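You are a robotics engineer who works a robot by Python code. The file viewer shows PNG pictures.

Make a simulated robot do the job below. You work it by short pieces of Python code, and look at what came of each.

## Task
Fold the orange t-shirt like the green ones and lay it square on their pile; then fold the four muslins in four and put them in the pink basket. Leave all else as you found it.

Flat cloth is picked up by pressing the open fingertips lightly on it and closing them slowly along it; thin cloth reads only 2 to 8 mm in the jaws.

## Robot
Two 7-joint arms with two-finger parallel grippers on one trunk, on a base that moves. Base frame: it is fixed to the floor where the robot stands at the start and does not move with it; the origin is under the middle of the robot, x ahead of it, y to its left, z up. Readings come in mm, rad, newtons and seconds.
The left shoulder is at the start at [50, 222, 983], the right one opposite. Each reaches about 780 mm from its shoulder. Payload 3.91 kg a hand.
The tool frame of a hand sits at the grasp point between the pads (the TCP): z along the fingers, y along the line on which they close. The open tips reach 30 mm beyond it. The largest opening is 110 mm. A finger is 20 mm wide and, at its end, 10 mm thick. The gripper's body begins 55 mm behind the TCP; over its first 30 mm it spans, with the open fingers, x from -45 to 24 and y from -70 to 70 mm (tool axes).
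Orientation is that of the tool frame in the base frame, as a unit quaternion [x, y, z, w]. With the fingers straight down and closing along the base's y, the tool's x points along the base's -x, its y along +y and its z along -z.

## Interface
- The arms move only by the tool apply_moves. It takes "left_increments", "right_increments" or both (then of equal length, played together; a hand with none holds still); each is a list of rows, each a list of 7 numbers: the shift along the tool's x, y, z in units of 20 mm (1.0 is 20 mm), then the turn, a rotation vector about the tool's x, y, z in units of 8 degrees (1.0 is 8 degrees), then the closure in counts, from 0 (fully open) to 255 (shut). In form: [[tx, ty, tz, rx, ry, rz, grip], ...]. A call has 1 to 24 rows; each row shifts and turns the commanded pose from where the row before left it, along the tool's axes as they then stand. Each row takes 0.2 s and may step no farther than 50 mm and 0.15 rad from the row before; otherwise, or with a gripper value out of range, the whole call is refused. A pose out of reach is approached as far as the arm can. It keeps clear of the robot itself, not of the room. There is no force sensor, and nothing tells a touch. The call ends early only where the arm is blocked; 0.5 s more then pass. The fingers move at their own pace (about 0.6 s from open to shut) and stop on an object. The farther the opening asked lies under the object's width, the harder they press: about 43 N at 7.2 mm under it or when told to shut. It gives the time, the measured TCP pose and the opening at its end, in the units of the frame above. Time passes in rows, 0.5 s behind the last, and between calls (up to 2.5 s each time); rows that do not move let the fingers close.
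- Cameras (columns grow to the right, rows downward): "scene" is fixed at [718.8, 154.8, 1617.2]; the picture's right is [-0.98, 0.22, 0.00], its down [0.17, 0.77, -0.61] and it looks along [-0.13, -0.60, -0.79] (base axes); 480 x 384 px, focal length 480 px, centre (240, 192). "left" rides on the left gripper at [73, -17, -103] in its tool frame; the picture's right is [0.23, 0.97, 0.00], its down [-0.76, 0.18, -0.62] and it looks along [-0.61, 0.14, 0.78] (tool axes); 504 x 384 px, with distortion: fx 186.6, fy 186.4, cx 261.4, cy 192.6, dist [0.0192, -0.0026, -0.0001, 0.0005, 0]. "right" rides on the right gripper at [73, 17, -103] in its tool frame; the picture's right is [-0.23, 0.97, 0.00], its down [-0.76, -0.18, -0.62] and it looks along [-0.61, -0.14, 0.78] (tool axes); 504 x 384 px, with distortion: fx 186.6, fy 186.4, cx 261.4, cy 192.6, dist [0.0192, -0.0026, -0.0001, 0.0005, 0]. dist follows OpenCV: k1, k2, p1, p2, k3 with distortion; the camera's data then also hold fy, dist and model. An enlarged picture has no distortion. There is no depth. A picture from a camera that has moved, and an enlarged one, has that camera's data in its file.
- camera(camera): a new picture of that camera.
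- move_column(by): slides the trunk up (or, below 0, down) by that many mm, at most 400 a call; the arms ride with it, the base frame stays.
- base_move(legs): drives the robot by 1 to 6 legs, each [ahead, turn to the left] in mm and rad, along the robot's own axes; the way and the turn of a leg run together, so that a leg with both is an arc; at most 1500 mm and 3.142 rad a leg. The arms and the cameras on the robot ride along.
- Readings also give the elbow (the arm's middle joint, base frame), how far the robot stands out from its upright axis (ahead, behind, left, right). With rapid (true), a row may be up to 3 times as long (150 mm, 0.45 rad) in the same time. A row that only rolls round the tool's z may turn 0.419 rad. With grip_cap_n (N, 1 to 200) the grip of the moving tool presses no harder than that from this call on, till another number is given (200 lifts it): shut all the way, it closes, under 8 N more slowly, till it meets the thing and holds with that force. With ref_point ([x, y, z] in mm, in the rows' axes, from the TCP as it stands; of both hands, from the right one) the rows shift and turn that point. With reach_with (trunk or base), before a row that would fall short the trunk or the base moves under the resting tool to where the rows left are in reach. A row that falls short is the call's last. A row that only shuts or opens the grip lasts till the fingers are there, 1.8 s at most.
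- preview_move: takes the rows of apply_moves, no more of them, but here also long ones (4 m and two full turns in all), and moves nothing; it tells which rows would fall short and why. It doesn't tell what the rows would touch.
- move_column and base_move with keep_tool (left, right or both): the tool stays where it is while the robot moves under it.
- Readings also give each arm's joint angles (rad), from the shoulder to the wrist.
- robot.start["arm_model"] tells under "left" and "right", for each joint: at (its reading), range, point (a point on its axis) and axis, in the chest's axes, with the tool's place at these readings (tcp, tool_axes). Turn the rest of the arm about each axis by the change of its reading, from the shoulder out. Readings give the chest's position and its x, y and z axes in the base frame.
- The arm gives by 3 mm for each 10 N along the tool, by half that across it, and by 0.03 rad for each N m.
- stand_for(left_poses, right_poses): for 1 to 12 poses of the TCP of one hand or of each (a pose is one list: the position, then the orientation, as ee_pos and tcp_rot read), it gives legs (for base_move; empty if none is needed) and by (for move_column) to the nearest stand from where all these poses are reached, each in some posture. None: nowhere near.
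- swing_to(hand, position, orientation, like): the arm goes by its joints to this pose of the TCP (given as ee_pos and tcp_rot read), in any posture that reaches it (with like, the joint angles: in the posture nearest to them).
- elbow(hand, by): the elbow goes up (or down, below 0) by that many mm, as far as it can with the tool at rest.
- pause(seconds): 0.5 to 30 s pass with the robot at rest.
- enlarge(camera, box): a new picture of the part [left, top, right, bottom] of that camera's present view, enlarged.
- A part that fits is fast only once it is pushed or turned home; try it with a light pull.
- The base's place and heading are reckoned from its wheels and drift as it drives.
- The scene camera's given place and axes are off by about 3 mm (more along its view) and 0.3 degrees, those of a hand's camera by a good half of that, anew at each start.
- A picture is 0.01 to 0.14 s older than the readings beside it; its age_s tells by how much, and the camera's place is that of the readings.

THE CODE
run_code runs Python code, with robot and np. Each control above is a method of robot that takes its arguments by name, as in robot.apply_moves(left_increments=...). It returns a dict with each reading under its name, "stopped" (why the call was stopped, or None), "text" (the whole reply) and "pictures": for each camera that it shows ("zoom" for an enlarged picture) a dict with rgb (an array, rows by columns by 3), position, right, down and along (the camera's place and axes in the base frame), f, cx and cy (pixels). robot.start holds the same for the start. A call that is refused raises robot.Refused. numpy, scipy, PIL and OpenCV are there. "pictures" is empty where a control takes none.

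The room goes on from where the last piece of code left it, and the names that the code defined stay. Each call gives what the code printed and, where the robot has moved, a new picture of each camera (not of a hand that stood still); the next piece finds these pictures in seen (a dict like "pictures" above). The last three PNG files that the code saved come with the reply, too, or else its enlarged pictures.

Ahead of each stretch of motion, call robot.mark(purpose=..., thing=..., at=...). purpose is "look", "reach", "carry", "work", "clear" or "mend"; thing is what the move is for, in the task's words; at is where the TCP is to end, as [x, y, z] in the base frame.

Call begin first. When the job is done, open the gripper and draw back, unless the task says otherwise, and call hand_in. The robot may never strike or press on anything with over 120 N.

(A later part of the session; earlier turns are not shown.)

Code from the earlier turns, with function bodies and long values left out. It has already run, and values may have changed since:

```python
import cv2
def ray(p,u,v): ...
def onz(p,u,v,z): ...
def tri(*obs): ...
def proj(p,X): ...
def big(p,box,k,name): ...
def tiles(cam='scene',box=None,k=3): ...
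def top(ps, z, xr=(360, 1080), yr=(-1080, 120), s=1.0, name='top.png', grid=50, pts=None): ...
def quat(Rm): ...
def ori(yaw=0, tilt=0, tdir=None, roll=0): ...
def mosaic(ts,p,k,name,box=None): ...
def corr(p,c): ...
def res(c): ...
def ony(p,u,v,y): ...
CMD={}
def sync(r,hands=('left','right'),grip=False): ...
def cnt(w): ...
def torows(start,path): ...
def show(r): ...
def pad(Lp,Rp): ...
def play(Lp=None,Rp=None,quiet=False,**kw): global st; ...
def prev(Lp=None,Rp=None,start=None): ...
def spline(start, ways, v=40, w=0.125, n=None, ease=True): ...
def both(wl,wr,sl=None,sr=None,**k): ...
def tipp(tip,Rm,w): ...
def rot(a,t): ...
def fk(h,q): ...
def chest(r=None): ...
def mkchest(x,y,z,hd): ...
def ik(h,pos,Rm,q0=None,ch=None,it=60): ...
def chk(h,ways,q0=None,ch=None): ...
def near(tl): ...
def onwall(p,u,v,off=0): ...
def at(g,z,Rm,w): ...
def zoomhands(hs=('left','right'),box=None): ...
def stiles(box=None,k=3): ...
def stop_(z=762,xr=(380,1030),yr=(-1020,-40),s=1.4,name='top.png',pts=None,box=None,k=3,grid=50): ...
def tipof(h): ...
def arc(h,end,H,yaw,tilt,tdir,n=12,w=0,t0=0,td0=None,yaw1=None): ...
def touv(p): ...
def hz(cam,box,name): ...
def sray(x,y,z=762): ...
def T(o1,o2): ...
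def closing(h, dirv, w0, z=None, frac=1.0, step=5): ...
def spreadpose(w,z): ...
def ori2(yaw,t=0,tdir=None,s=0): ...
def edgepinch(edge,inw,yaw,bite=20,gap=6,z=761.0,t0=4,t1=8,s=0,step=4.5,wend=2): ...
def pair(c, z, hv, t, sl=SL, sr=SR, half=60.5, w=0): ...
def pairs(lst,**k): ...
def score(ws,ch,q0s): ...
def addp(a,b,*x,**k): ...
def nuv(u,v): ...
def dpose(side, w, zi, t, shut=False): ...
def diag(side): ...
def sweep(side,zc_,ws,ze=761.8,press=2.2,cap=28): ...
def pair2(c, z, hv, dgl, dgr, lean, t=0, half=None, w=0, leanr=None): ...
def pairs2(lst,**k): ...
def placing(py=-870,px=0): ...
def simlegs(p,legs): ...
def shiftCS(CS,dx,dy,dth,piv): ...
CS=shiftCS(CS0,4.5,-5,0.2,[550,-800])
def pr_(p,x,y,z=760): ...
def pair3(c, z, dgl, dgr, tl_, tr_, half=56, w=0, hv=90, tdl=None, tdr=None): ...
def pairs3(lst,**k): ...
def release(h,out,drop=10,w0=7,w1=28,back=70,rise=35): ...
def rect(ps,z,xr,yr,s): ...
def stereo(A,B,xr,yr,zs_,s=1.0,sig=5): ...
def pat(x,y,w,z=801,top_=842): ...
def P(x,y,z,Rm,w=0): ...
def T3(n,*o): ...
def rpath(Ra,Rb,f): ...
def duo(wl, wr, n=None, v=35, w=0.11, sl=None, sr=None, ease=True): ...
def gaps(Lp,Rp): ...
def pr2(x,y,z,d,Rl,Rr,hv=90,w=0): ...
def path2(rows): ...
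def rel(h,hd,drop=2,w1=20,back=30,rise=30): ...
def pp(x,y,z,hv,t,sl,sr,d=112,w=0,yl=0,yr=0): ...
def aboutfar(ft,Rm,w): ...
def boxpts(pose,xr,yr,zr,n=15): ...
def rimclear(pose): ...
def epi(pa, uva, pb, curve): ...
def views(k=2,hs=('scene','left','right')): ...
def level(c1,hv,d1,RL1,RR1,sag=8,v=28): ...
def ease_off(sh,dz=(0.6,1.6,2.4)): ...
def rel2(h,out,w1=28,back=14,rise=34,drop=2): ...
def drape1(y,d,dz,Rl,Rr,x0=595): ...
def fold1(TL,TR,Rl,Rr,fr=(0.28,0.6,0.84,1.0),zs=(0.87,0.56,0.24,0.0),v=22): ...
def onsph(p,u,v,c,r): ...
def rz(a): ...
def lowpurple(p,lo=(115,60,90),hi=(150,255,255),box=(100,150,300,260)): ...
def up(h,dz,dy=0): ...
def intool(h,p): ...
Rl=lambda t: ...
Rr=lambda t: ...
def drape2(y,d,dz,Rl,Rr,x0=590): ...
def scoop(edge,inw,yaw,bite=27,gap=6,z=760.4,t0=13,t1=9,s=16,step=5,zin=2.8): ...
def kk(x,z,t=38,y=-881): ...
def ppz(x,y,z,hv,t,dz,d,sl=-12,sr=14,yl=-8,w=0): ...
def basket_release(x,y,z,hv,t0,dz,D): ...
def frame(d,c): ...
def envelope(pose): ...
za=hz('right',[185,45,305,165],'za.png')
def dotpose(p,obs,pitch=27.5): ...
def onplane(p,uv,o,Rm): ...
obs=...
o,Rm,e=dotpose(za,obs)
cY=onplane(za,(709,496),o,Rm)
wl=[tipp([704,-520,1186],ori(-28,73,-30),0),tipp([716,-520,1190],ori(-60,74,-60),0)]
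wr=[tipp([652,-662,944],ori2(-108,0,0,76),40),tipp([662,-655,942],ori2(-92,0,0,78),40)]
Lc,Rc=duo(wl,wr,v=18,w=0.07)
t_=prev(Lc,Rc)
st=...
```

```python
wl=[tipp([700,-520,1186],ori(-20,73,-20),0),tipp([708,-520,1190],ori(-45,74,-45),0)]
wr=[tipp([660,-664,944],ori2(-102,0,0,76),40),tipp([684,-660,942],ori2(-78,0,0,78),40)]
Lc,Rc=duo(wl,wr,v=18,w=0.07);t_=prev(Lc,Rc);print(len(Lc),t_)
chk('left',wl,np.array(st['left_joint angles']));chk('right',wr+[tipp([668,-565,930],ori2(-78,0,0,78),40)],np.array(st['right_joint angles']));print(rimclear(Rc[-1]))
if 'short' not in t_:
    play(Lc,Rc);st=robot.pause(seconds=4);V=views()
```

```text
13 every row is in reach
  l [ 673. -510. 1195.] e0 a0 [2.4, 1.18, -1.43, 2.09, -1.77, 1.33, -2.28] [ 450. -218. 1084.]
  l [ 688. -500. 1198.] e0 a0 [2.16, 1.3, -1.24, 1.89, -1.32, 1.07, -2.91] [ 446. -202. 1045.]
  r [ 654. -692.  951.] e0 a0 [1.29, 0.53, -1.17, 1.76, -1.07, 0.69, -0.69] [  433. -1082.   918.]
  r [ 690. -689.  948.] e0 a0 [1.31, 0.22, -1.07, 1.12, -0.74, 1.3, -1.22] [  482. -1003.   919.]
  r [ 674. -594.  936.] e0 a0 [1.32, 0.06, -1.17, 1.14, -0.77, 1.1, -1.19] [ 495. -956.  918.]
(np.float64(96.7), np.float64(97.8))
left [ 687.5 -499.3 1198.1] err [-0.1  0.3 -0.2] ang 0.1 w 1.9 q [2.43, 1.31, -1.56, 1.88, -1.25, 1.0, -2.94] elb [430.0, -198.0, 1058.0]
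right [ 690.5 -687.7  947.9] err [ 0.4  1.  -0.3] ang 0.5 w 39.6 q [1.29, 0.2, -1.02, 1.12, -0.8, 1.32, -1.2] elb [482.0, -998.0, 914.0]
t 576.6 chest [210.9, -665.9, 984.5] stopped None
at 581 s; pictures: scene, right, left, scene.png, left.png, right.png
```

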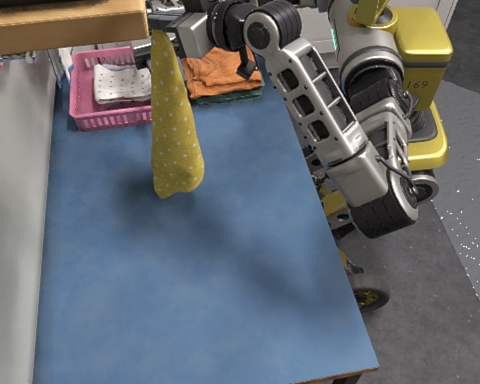

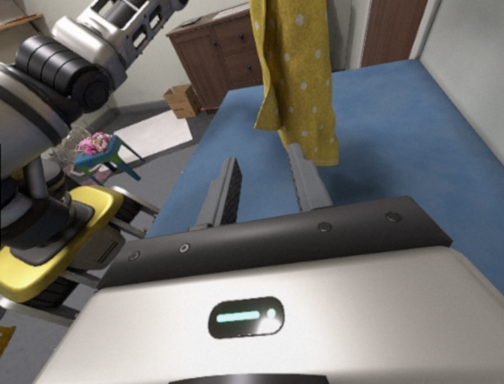

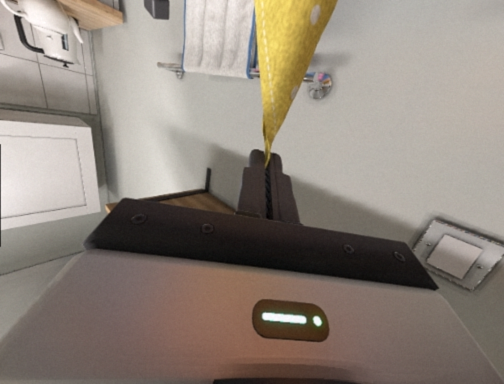

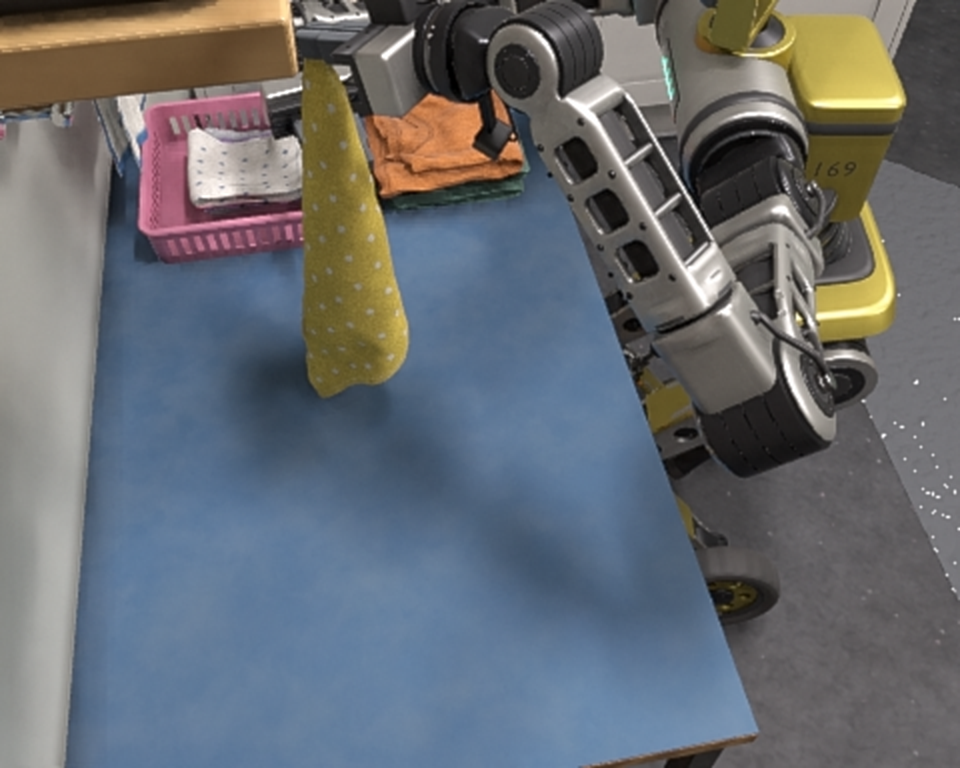

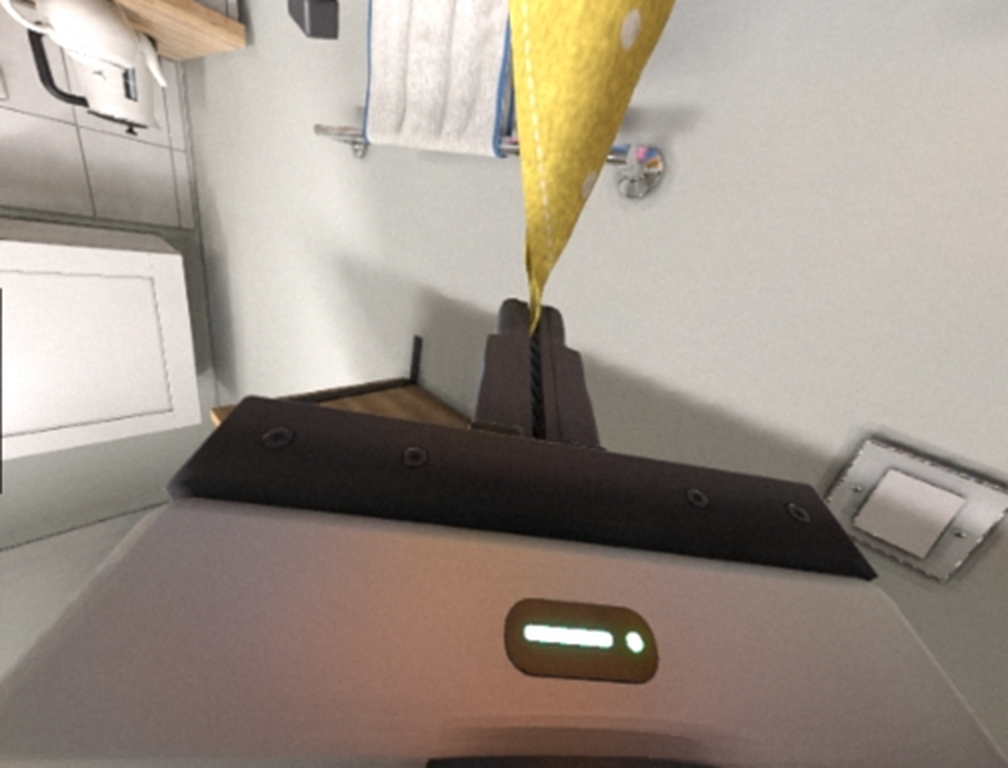

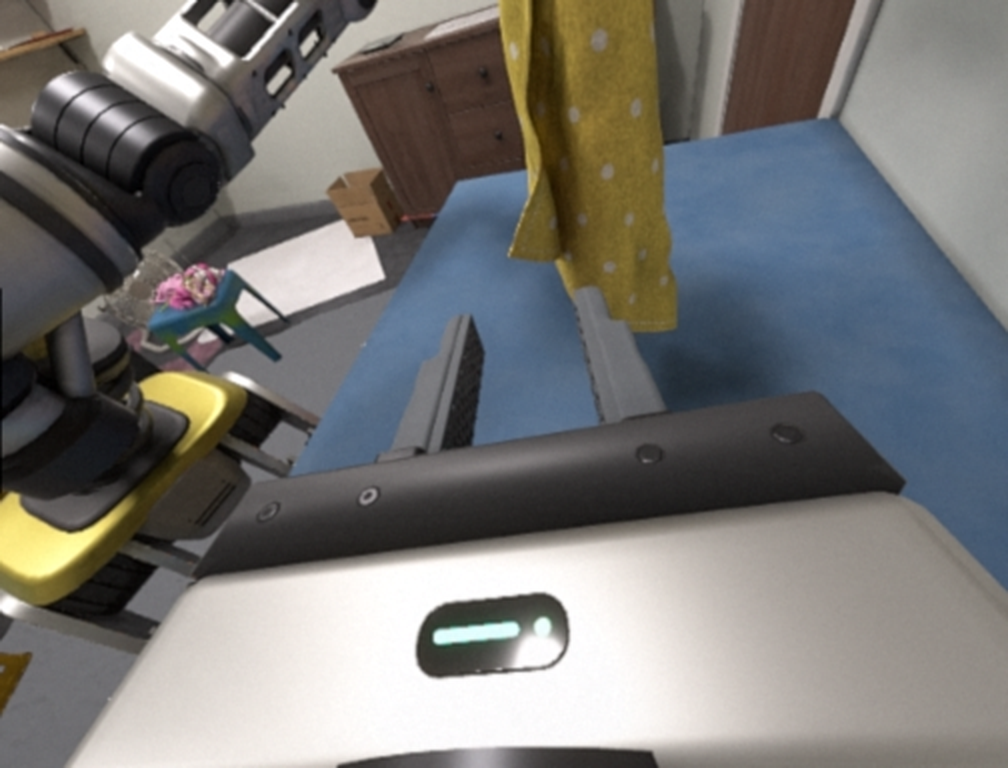

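```python
import inspect
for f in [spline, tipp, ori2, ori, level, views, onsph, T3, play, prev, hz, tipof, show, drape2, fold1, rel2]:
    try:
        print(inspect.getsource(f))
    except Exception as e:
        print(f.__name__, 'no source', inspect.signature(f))
show()
```

```text
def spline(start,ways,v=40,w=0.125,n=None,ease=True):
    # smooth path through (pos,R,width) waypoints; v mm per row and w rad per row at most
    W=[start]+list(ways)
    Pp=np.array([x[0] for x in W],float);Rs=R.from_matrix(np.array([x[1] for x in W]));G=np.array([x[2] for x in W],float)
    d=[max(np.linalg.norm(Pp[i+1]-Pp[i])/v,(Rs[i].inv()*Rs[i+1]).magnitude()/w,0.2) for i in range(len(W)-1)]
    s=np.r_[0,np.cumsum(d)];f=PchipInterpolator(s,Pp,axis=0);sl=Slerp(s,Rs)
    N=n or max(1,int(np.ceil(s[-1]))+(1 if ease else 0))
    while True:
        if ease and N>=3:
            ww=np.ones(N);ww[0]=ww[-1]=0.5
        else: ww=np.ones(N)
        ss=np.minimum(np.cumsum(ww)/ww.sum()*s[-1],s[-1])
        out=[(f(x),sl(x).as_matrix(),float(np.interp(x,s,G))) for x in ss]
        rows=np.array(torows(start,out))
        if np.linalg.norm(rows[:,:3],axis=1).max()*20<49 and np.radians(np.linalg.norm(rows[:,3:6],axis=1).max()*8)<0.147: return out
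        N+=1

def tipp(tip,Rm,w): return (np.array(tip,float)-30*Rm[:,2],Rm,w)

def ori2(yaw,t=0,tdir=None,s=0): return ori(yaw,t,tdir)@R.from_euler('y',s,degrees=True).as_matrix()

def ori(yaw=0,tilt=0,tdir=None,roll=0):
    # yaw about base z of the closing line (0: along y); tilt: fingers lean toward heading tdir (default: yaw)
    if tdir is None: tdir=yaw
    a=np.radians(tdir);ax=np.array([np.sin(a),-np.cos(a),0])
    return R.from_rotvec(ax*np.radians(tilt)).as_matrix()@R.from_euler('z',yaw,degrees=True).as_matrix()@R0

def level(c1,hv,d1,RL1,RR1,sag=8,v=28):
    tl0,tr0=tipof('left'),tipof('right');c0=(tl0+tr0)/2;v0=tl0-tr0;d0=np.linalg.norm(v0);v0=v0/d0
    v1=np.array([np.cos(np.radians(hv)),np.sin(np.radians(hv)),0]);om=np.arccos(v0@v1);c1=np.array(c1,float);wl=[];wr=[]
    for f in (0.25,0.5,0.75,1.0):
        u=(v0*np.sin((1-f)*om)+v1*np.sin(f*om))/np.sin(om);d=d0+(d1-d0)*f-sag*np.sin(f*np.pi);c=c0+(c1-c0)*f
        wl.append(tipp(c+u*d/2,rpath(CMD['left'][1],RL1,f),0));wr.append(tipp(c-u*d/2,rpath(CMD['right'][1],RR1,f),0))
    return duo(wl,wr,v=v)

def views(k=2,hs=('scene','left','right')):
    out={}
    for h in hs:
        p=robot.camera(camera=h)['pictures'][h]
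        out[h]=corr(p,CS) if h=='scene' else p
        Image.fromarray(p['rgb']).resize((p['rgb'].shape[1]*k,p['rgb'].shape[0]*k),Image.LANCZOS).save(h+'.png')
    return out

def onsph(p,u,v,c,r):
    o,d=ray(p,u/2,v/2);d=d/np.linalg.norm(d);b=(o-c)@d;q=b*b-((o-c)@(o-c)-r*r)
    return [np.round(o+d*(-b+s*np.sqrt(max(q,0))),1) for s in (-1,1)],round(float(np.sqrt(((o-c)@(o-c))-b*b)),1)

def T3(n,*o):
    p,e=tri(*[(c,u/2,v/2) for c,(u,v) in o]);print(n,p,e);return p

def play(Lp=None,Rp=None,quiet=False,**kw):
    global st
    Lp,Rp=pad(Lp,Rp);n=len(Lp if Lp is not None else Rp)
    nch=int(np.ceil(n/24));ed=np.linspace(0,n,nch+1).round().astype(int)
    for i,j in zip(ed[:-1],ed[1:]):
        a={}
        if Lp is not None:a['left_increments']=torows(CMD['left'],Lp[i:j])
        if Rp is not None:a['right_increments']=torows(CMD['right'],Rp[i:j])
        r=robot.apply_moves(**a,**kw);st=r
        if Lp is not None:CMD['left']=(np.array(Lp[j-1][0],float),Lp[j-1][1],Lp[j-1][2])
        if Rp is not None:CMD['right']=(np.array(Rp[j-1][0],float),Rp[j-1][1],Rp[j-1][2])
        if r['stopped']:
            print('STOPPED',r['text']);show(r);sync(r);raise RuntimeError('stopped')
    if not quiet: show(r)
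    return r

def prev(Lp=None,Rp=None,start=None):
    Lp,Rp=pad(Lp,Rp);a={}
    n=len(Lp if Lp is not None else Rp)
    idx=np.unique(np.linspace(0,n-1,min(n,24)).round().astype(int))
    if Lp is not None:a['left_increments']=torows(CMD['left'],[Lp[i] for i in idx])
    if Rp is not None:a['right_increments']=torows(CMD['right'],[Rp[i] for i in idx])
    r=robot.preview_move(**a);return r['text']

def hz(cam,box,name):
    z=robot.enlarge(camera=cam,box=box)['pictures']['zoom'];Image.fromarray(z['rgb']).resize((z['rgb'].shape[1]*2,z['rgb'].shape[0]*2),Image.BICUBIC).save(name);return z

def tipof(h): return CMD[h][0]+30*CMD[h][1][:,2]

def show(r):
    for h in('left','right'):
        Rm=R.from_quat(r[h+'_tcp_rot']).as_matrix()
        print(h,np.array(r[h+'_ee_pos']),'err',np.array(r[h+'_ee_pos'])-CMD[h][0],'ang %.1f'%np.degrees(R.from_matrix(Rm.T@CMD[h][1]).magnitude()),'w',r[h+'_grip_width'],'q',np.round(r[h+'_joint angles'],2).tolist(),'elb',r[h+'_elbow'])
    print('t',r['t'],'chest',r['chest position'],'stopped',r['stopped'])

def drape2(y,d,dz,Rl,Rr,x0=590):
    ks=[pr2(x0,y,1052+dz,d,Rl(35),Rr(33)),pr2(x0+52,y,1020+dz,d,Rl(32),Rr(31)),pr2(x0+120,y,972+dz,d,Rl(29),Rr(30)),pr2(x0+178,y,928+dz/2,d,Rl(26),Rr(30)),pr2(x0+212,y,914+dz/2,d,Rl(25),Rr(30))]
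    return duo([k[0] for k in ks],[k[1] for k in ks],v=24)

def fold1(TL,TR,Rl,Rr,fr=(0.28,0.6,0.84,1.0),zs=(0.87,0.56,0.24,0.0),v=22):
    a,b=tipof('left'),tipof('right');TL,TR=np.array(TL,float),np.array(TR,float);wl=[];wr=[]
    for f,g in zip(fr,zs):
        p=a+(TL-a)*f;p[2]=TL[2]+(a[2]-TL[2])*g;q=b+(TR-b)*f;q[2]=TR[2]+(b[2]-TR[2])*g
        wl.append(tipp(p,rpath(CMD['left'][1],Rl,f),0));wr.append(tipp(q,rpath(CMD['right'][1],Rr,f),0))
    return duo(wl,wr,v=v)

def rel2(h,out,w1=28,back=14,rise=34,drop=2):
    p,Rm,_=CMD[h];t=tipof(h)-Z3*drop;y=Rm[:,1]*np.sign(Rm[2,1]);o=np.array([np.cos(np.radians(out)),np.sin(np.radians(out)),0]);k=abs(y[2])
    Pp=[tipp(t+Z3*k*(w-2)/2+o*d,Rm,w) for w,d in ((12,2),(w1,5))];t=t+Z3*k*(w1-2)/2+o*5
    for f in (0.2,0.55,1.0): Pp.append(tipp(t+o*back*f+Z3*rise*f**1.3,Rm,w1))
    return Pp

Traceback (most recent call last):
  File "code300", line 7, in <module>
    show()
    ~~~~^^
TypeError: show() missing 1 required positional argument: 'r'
at 581 s; pictures: none, as the robot has not moved
```

```python
show(st)
V=views()
print(tipof('left'),tipof('right'))
print(onsph(V['right'],509,257,tipof('left'),275))
```

```text
left [ 687.4 -499.4 1198. ] err [-0.2  0.2 -0.3] ang 0.1 w 1.9 q [2.43, 1.31, -1.56, 1.89, -1.25, 1.0, -2.94] elb [430.0, -198.0, 1058.0]
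right [ 690.6 -687.9  947.7] err [ 0.5  0.8 -0.5] ang 0.5 w 39.6 q [1.29, 0.2, -1.02, 1.12, -0.8, 1.32, -1.2] elb [482.0, -998.0, 913.0]
t 580.6 chest [210.9, -665.9, 984.5] stopped None
[ 708. -520. 1190.] [ 684. -660.  942.]
([array([ 714.7, -738. , 1022.5]), array([ 662.3, -589.3,  927.8])], 259.2)
at 581 s; pictures: scene.png, left.png, right.png
```

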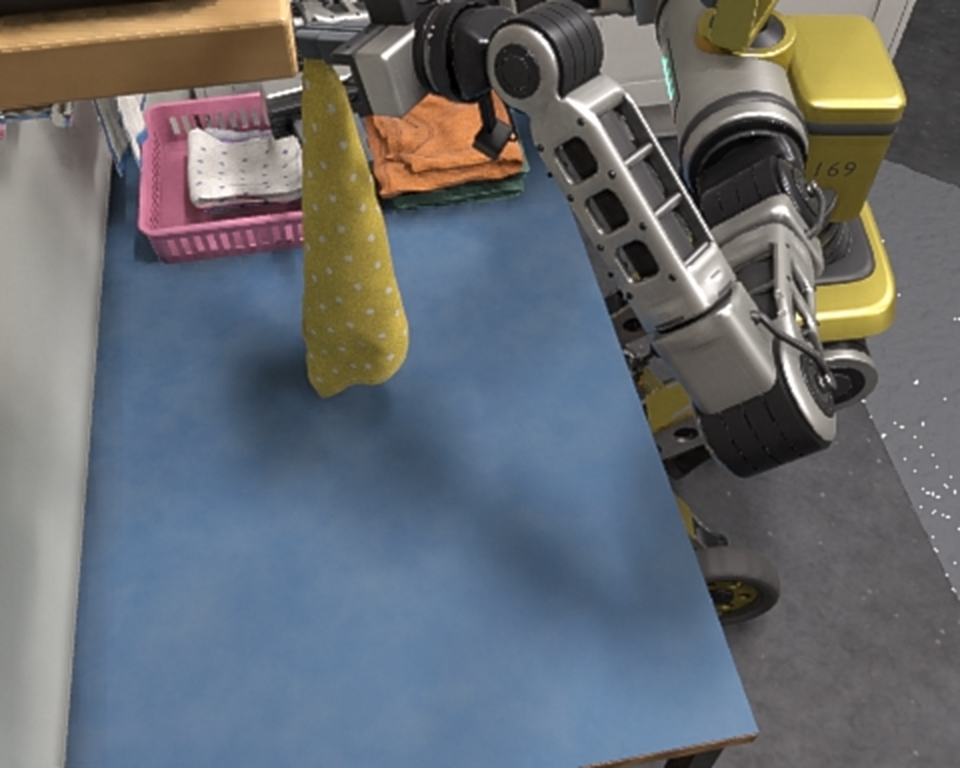

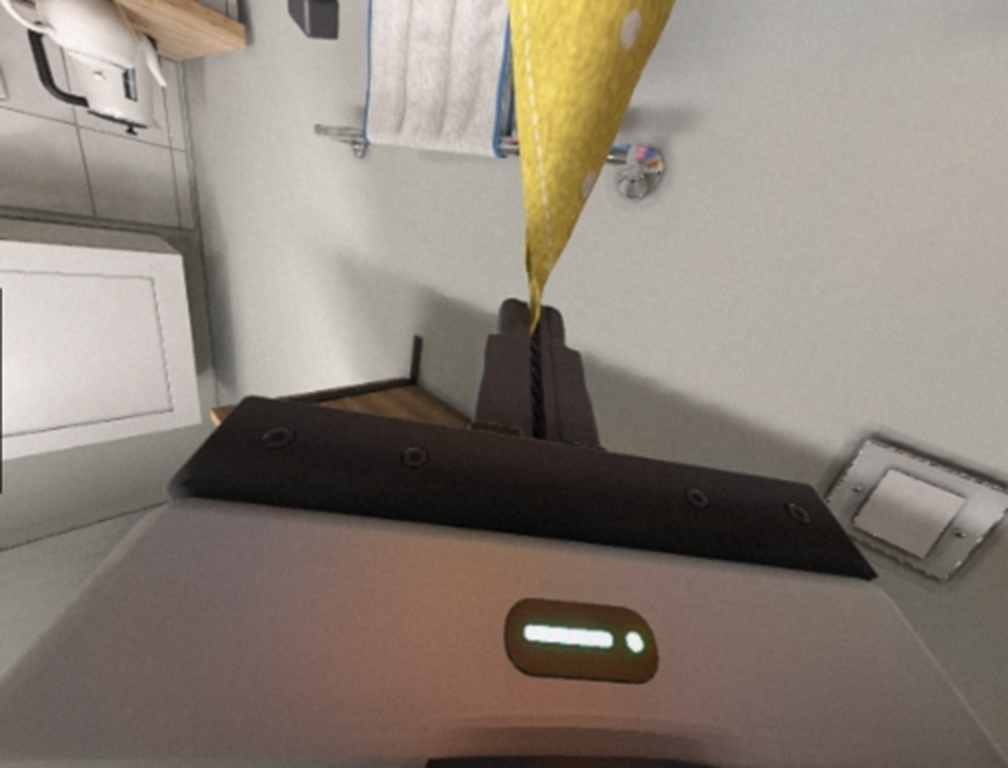

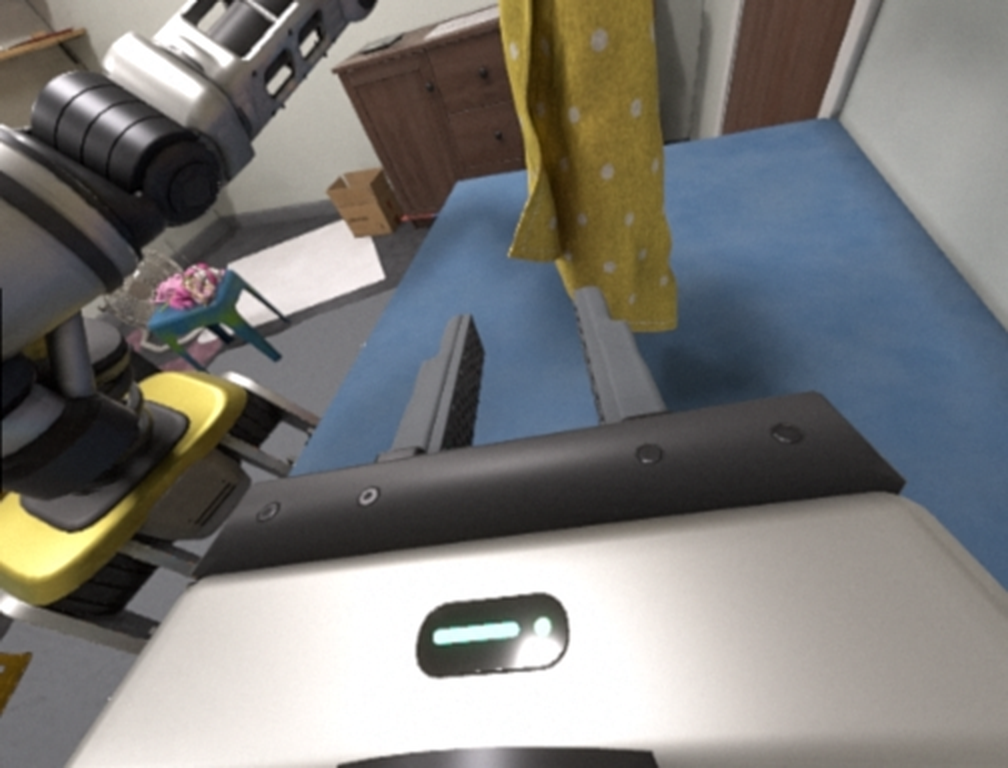

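```python
z1=hz('right',[220,40,340,180],'a.png')
z2=hz('right',[220,0,370,110],'b.png')
z3=corr(hz('scene',[130,90,230,210],'c.png'),CS)
print(z1['rgb'].shape,z2['rgb'].shape,z3['rgb'].shape)
for r in (262,270,278,286):
    print(r,onsph(V['right'],509,257,tipof('left'),r))
print(V['right']['position'])
```

```text
(383, 504, 3) (383, 504, 3) (384, 480, 3)
262 ([array([ 699.5, -694.7,  994.9]), array([ 677.6, -632.5,  955.4])], 259.2)
270 ([array([ 710.1, -724.9, 1014.1]), array([ 666.9, -602.4,  936.2])], 259.2)
278 ([array([ 717.2, -745. , 1026.9]), array([ 659.8, -582.3,  923.4])], 259.2)
286 ([array([ 723. , -761.4, 1037.4]), array([ 654. , -565.8,  912.9])], 259.2)
[ 725.2 -767.7 1041.4]
at 581 s; pictures: a.png, b.png, c.png
```

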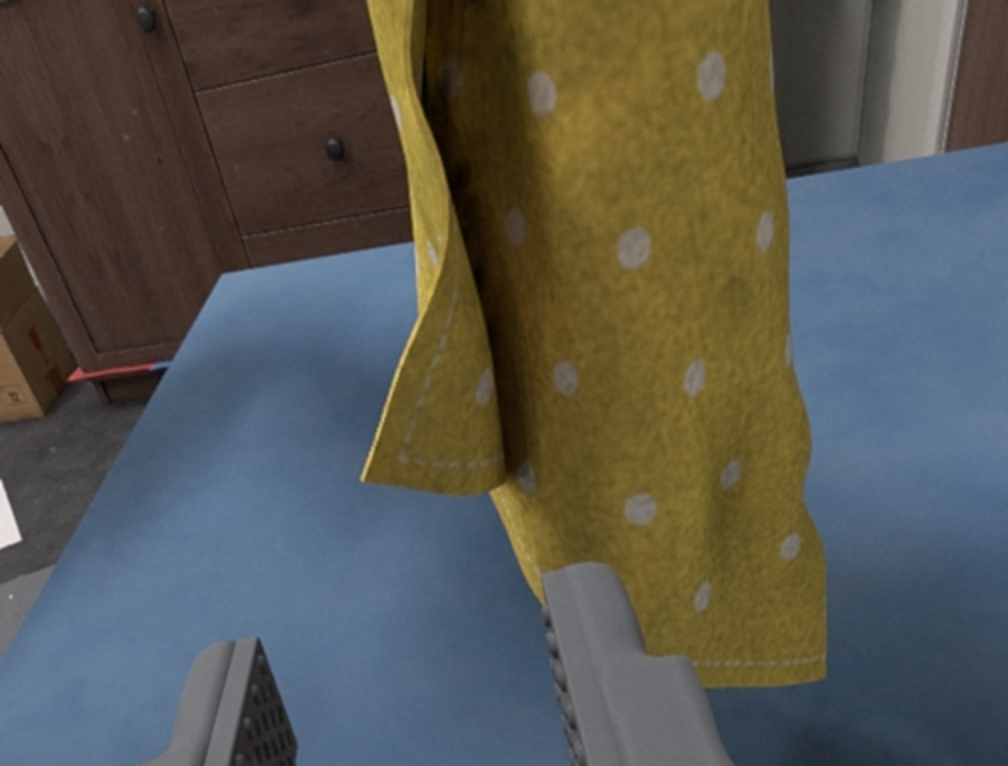

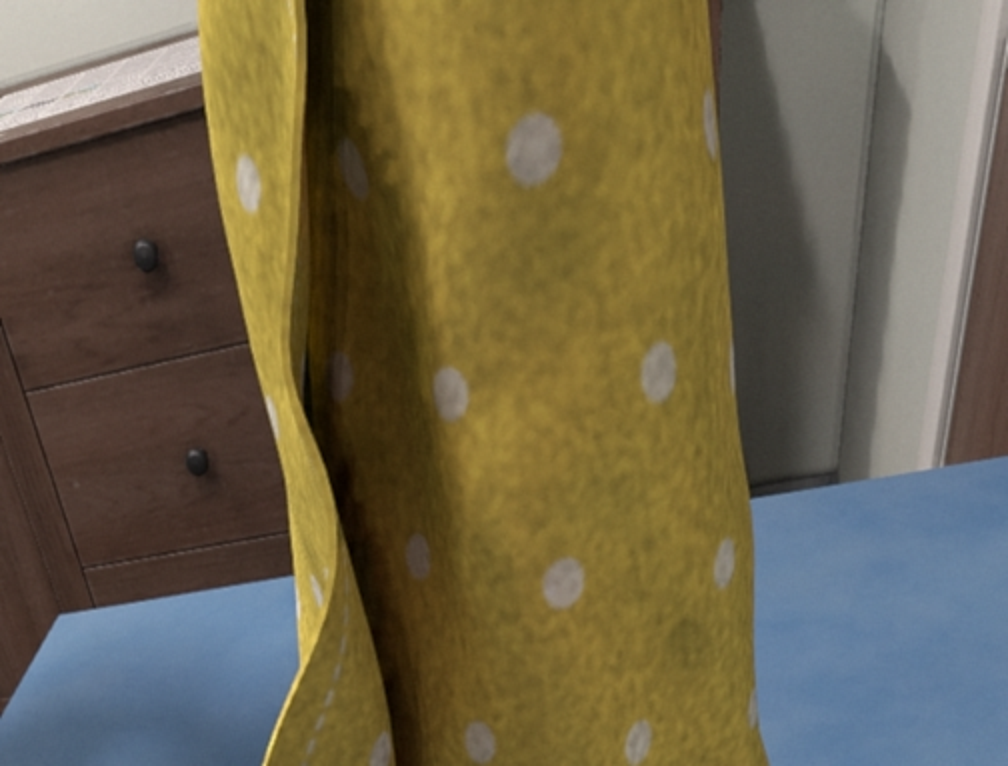

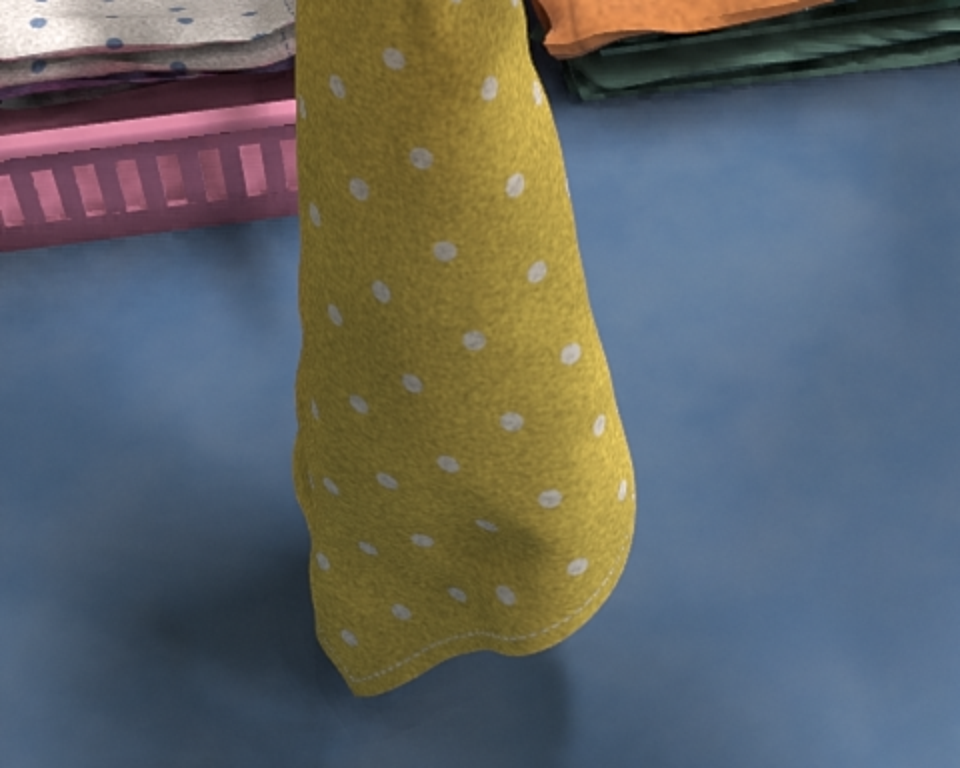

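```python
V0=V; z0=z1
Rg=ori2(-110,0,0,76)
pre=np.array([645,-624,938.])
Pp=spline(CMD['right'],[tipp(pre,Rg,32)],v=24)
t=prev(None,Pp);print(t[:300])
if 'short' not in t:
    robot.mark(purpose='reach',thing='yellow muslin, second corner',at=list(map(float,Pp[-1][0])))
    play(None,Pp)
    z1=hz('right',[200,50,340,190],'a.png')
    V=views(hs=('scene','right'))
```

```text
every row is in reach
left [ 687.5 -499.4 1197.9] err [-0.1  0.2 -0.4] ang 0.2 w 1.9 q [2.43, 1.31, -1.56, 1.89, -1.25, 1.0, -2.94] elb [430.0, -198.0, 1058.0]
right [ 636.5 -650.8  944.5] err [ 1.5  0.6 -0.8] ang 0.4 w 32.6 q [1.48, 0.52, -1.45, 1.92, -1.47, 0.35, -0.16] elb [444.0, -1080.0, 963.0]
t 582.3 chest [211.0, -666.0, 984.5] stopped None
at 582 s; pictures: scene, right, a.png, scene.png, right.png
```

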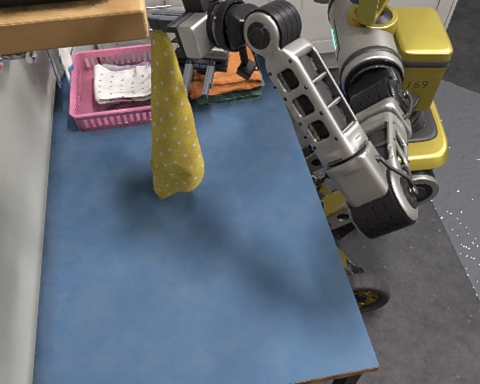

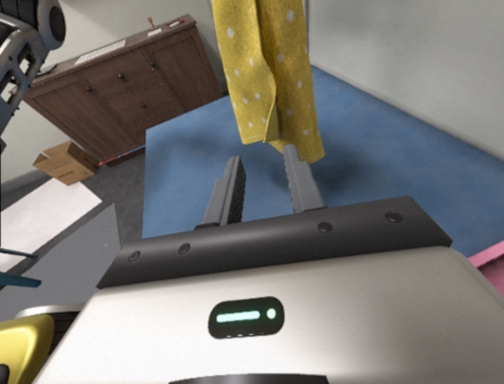

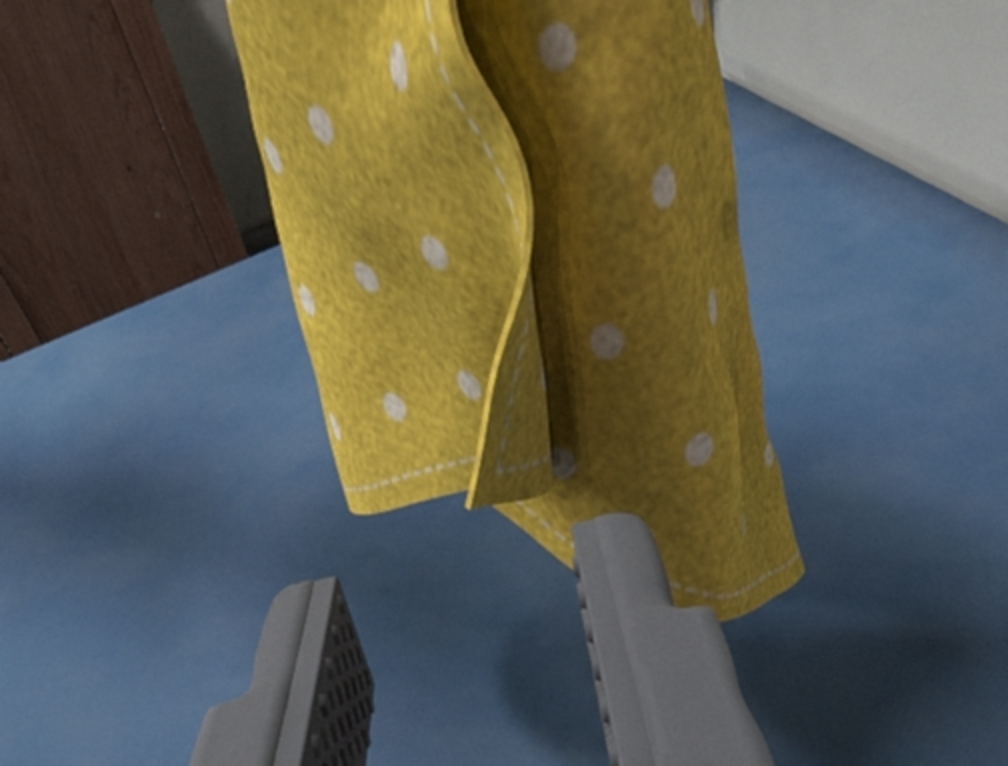

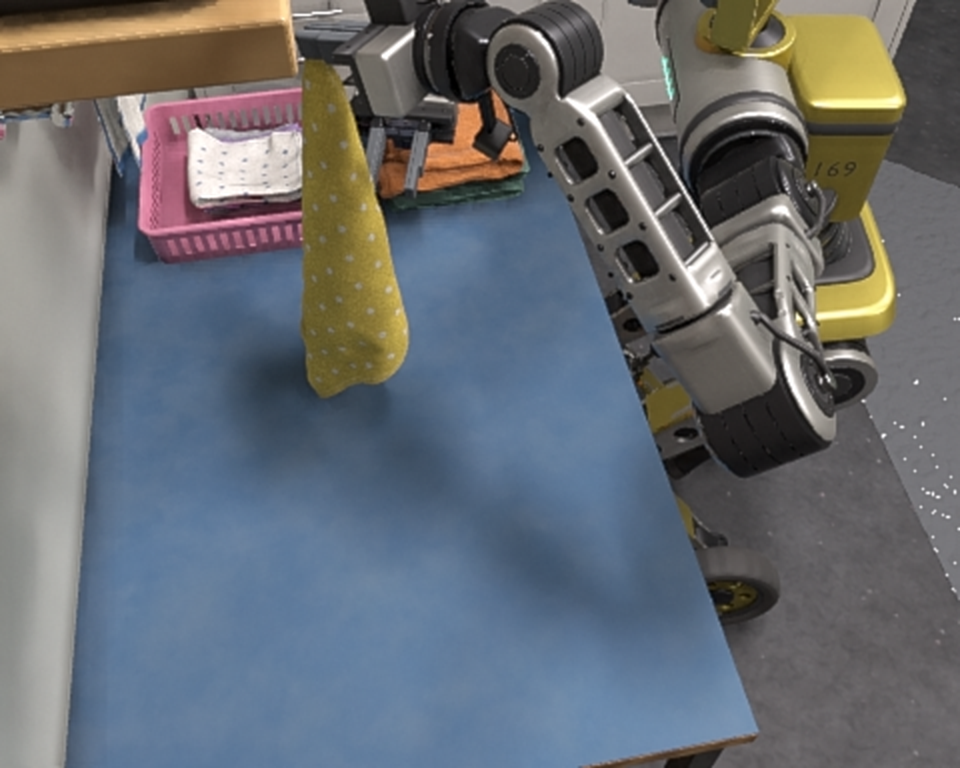

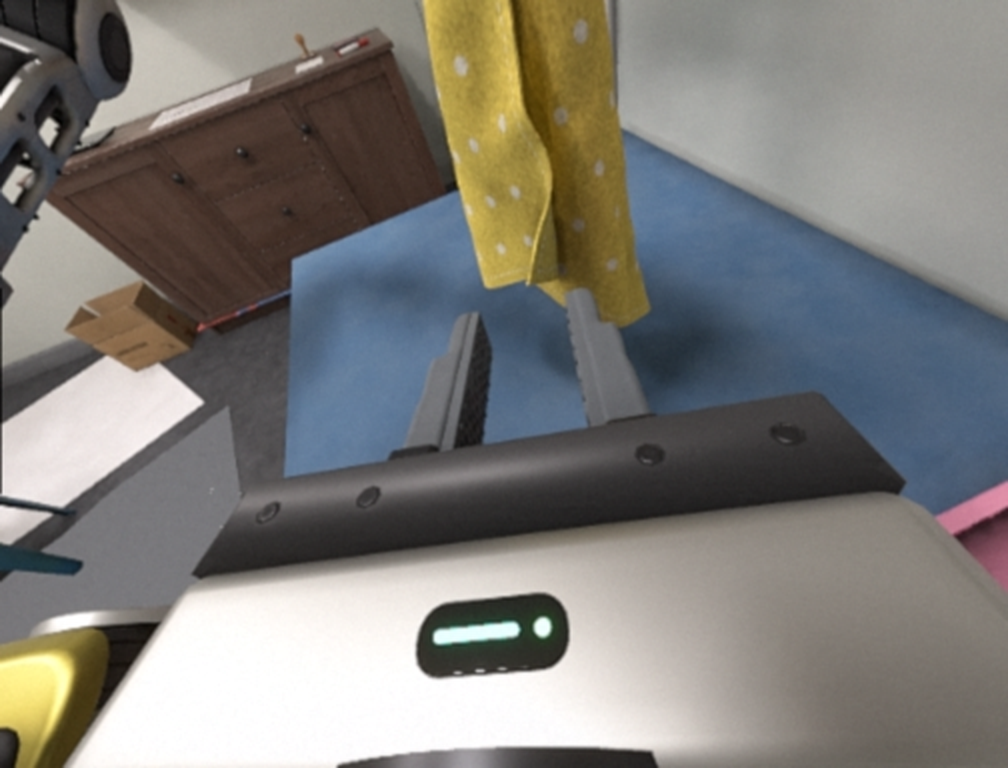

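```python
A=T3('tip',(z0,(362,481)),(z1,(468,507)))
B=T3('stitch',(z0,(403,457)),(z1,(498,472)))
C=T3('bend',(z0,(500,484)),(z1,(552,488)))
Dd=T3('dot',(z0,(485,387)),(z1,(544,378)))
print(epi(z0,(415,325),z1,[(468,507),(485,400),(500,340),(525,270),(530,200)]))
print(epi(z0,(438,275),z1,[(468,507),(485,400),(500,340),(525,270),(530,200),(515,130)]))
print(epi(z0,(447,210),z1,[(468,507),(485,400),(500,340),(525,270),(530,200),(515,130),(470,55)]))
print(np.linalg.norm(A-tipof('left')))
for p in (A,B,C,Dd): print(intool('right',p))
```

```text
tip [ 661.1 -587.5  926.1] [0.5, 0.5]
stitch [ 669.3 -582.9  927.3] [0.8, 0.8]
bend [ 684.6 -567.2  907.2] [1.7, 1.7]
dot [ 685.8 -570.   932.6] [0.9, 0.9]
(array([ 677.7, -582.2,  953.8]), 0.0, array([511.2, 308.5]))
(array([ 683. , -579.4,  960.5]), 0.1, array([526.5, 249. ]))
(array([ 686. , -576. ,  969.5]), 0.1, array([524.8, 175.5]))
276.3445790048869
[-1.2  1.7 70.4]
[ 1.5  7.9 77. ]
[-13.1  16.8 101.2]
[11.  19.  92.9]
at 582 s; pictures: none, as the robot has not moved
```

```python
Rg=ori2(-125,0,0,73)
inn=np.array([np.cos(np.radians(36)),np.sin(np.radians(36)),0])
# corner to lie at tool x=-2, 21 mm behind the tips
tg=A+Rg[:,0]*2+Rg[:,2]*20+Rg[:,1]*5.0
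print(tg,Rg[:,1],(A+inn*20))
Pp=spline(CMD['right'],[tipp(tg-Rg[:,2]*24,ori2(-120,0,0,74),30),tipp(tg,Rg,28)],v=14)
t=prev(None,Pp);print(t[:300],len(Pp))
if 'short' not in t:
    robot.mark(purpose='reach',thing='yellow muslin, second corner',at=list(map(float,Pp[-1][0])))
    play(None,Pp)
    z2=hz('right',[200,90,330,220],'a.png')
    print(intool('right',A))
```

```text
[ 676.5 -574.2  922.2] [ 0.8 -0.6  0. ] [ 677.3 -575.7  926.1]
every row is in reach 6
left [ 687.4 -499.3 1198. ] err [-0.2  0.3 -0.3] ang 0.1 w 1.9 q [2.43, 1.31, -1.56, 1.89, -1.25, 1.0, -2.94] elb [430.0, -198.0, 1058.0]
right [ 661.3 -597.1  929.9] err [ 1.2  0.6 -1.1] ang 0.3 w 28.4 q [1.41, 0.29, -1.4, 1.89, -2.39, 0.61, 0.74] elb [478.0, -1020.0, 941.0]
t 584.3 chest [210.9, -665.9, 984.5] stopped None
[-1.3 -5.7  8.5]
at 584 s; pictures: scene, right, a.png
```

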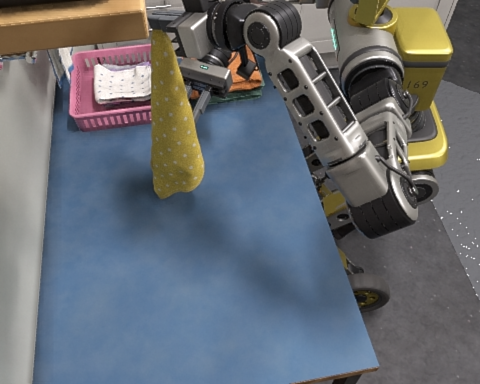

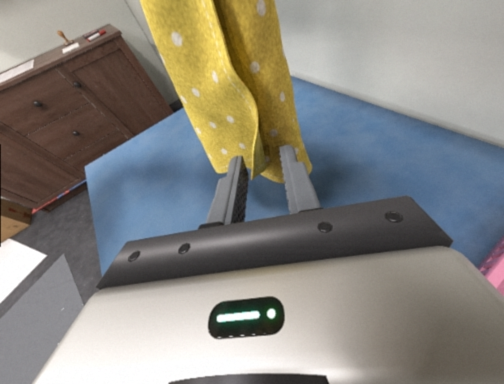

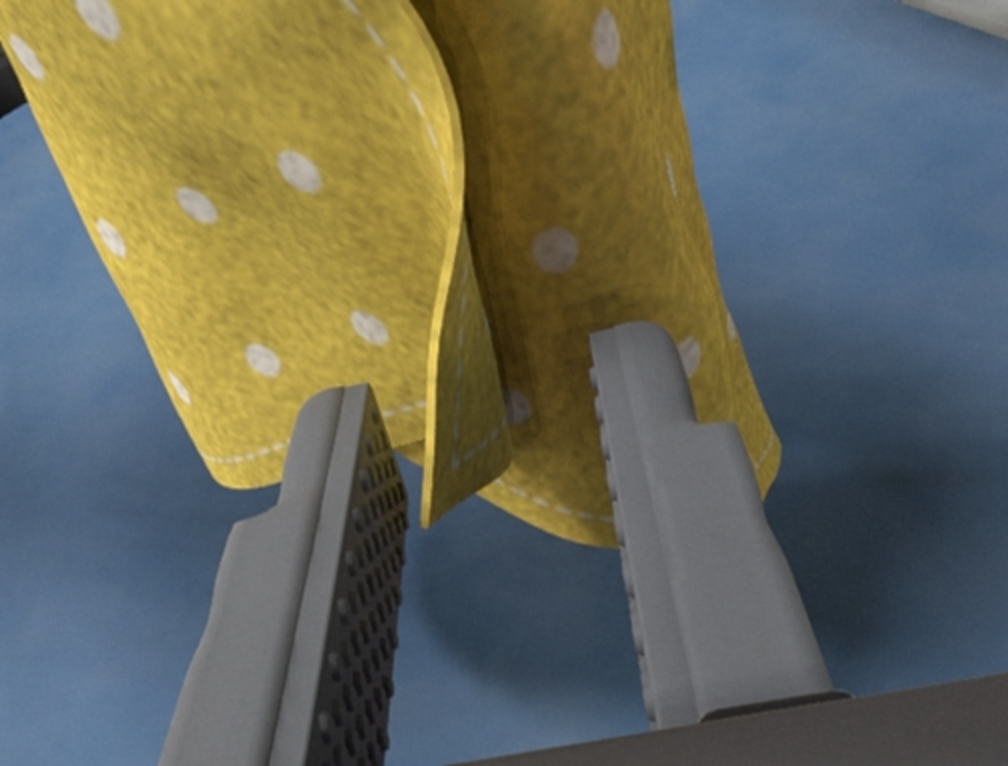

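```python
robot.mark(purpose='reach',thing='yellow muslin, second corner',at=list(map(float,CMD['right'][0])))
play(None,[tipp(tg,Rg,10),tipp(tg,Rg,0),tipp(tg,Rg,0)])
z2=hz('right',[200,90,330,220],'a.png')
for f in (0,.25,.5,.75,1):
    Rm=rpath(CMD['left'][1],Rl(35),f);print(f,np.round(Rm[:,0],2),np.round(Rm[:,1],2),np.round(Rm[:,2],2))
```

```text
left [ 687.4 -499.3 1198. ] err [-0.2  0.3 -0.3] ang 0.1 w 1.9 q [2.43, 1.31, -1.56, 1.89, -1.25, 1.0, -2.94] elb [430.0, -198.0, 1058.0]
right [ 661.3 -597.1  929.9] err [ 1.2  0.6 -1.1] ang 0.2 w 1.8 q [1.41, 0.29, -1.4, 1.89, -2.39, 0.61, 0.74] elb [478.0, -1020.0, 941.0]
t 585.3 chest [210.9, -665.9, 984.5] stopped None
0 [-0.2  0.2 -1. ] [0.7 0.7 0. ] [ 0.7 -0.7 -0.3]
0.25 [-0.5 -0.2 -0.9] [ 0.4  0.8 -0.4] [ 0.8 -0.5 -0.3]
0.5 [-0.6 -0.6 -0.6] [-0.1  0.8 -0.7] [ 0.8 -0.3 -0.5]
0.75 [-0.4 -0.9 -0.2] [-0.5  0.4 -0.7] [ 0.7 -0.2 -0.7]
1 [-0.1 -1.   0.1] [-0.8  0.  -0.6] [ 0.6 -0.1 -0.8]
at 585 s; pictures: scene, right, a.png
```

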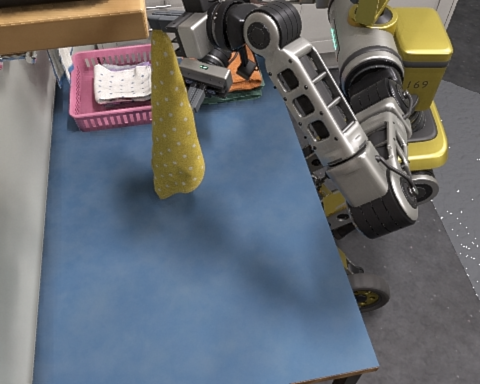

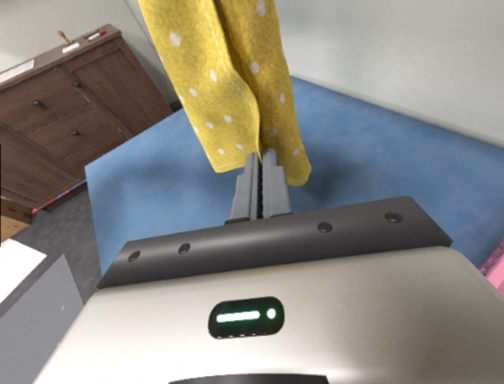

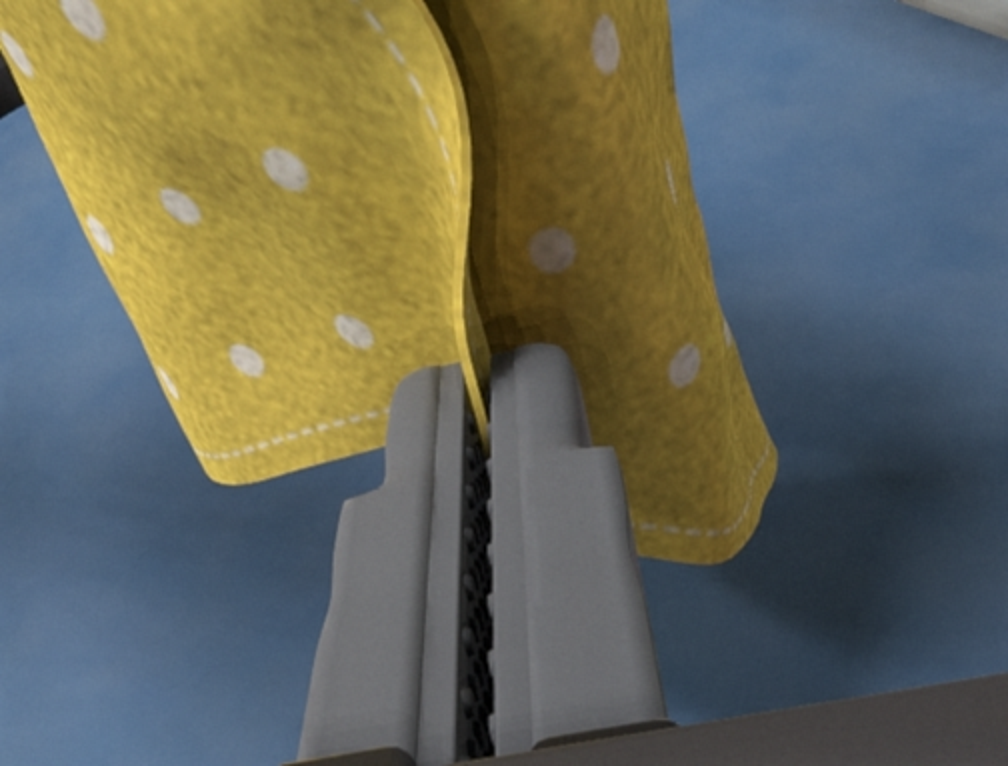

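```python
Lp,Rp=level([650,-550,1085],90,257,Rl(35),Rr(33),sag=10)
print(gaps(Lp,Rp))
t=prev(Lp,Rp);print(t[:400])
if 'short' not in t:
    robot.mark(purpose='work',thing='yellow muslin, spread it between the hands',at=list(map(float,Rp[-1][0])))
    play(Lp,Rp)
    st=robot.pause(seconds=2)
    V=views()
```

```text
[274, 271, 268, 266, 264, 263, 261, 259, 258, 257, 256, 255, 255, 255, 255, 254, 254, 255, 255, 256, 257]
every row is in reach
left [ 633.3 -417.1 1108.8] err [ 0.3  0.2 -0.5] ang 0.3 w 1.9 q [2.58, 1.28, -1.64, 1.96, -1.34, 1.8, -0.7] elb [423.0, -199.0, 1072.0]
right [ 635.7 -683.3 1108.5] err [ 1.4  1.9 -1.1] ang 0.4 w 1.8 q [2.24, 0.18, -1.42, 1.47, -1.35, 1.44, -0.48] elb [430.0, -976.0, 1170.0]
t 590.4 chest [210.9, -665.8, 984.6] stopped None
at 592 s; pictures: scene, right, left, scene.png, left.png, right.png
```

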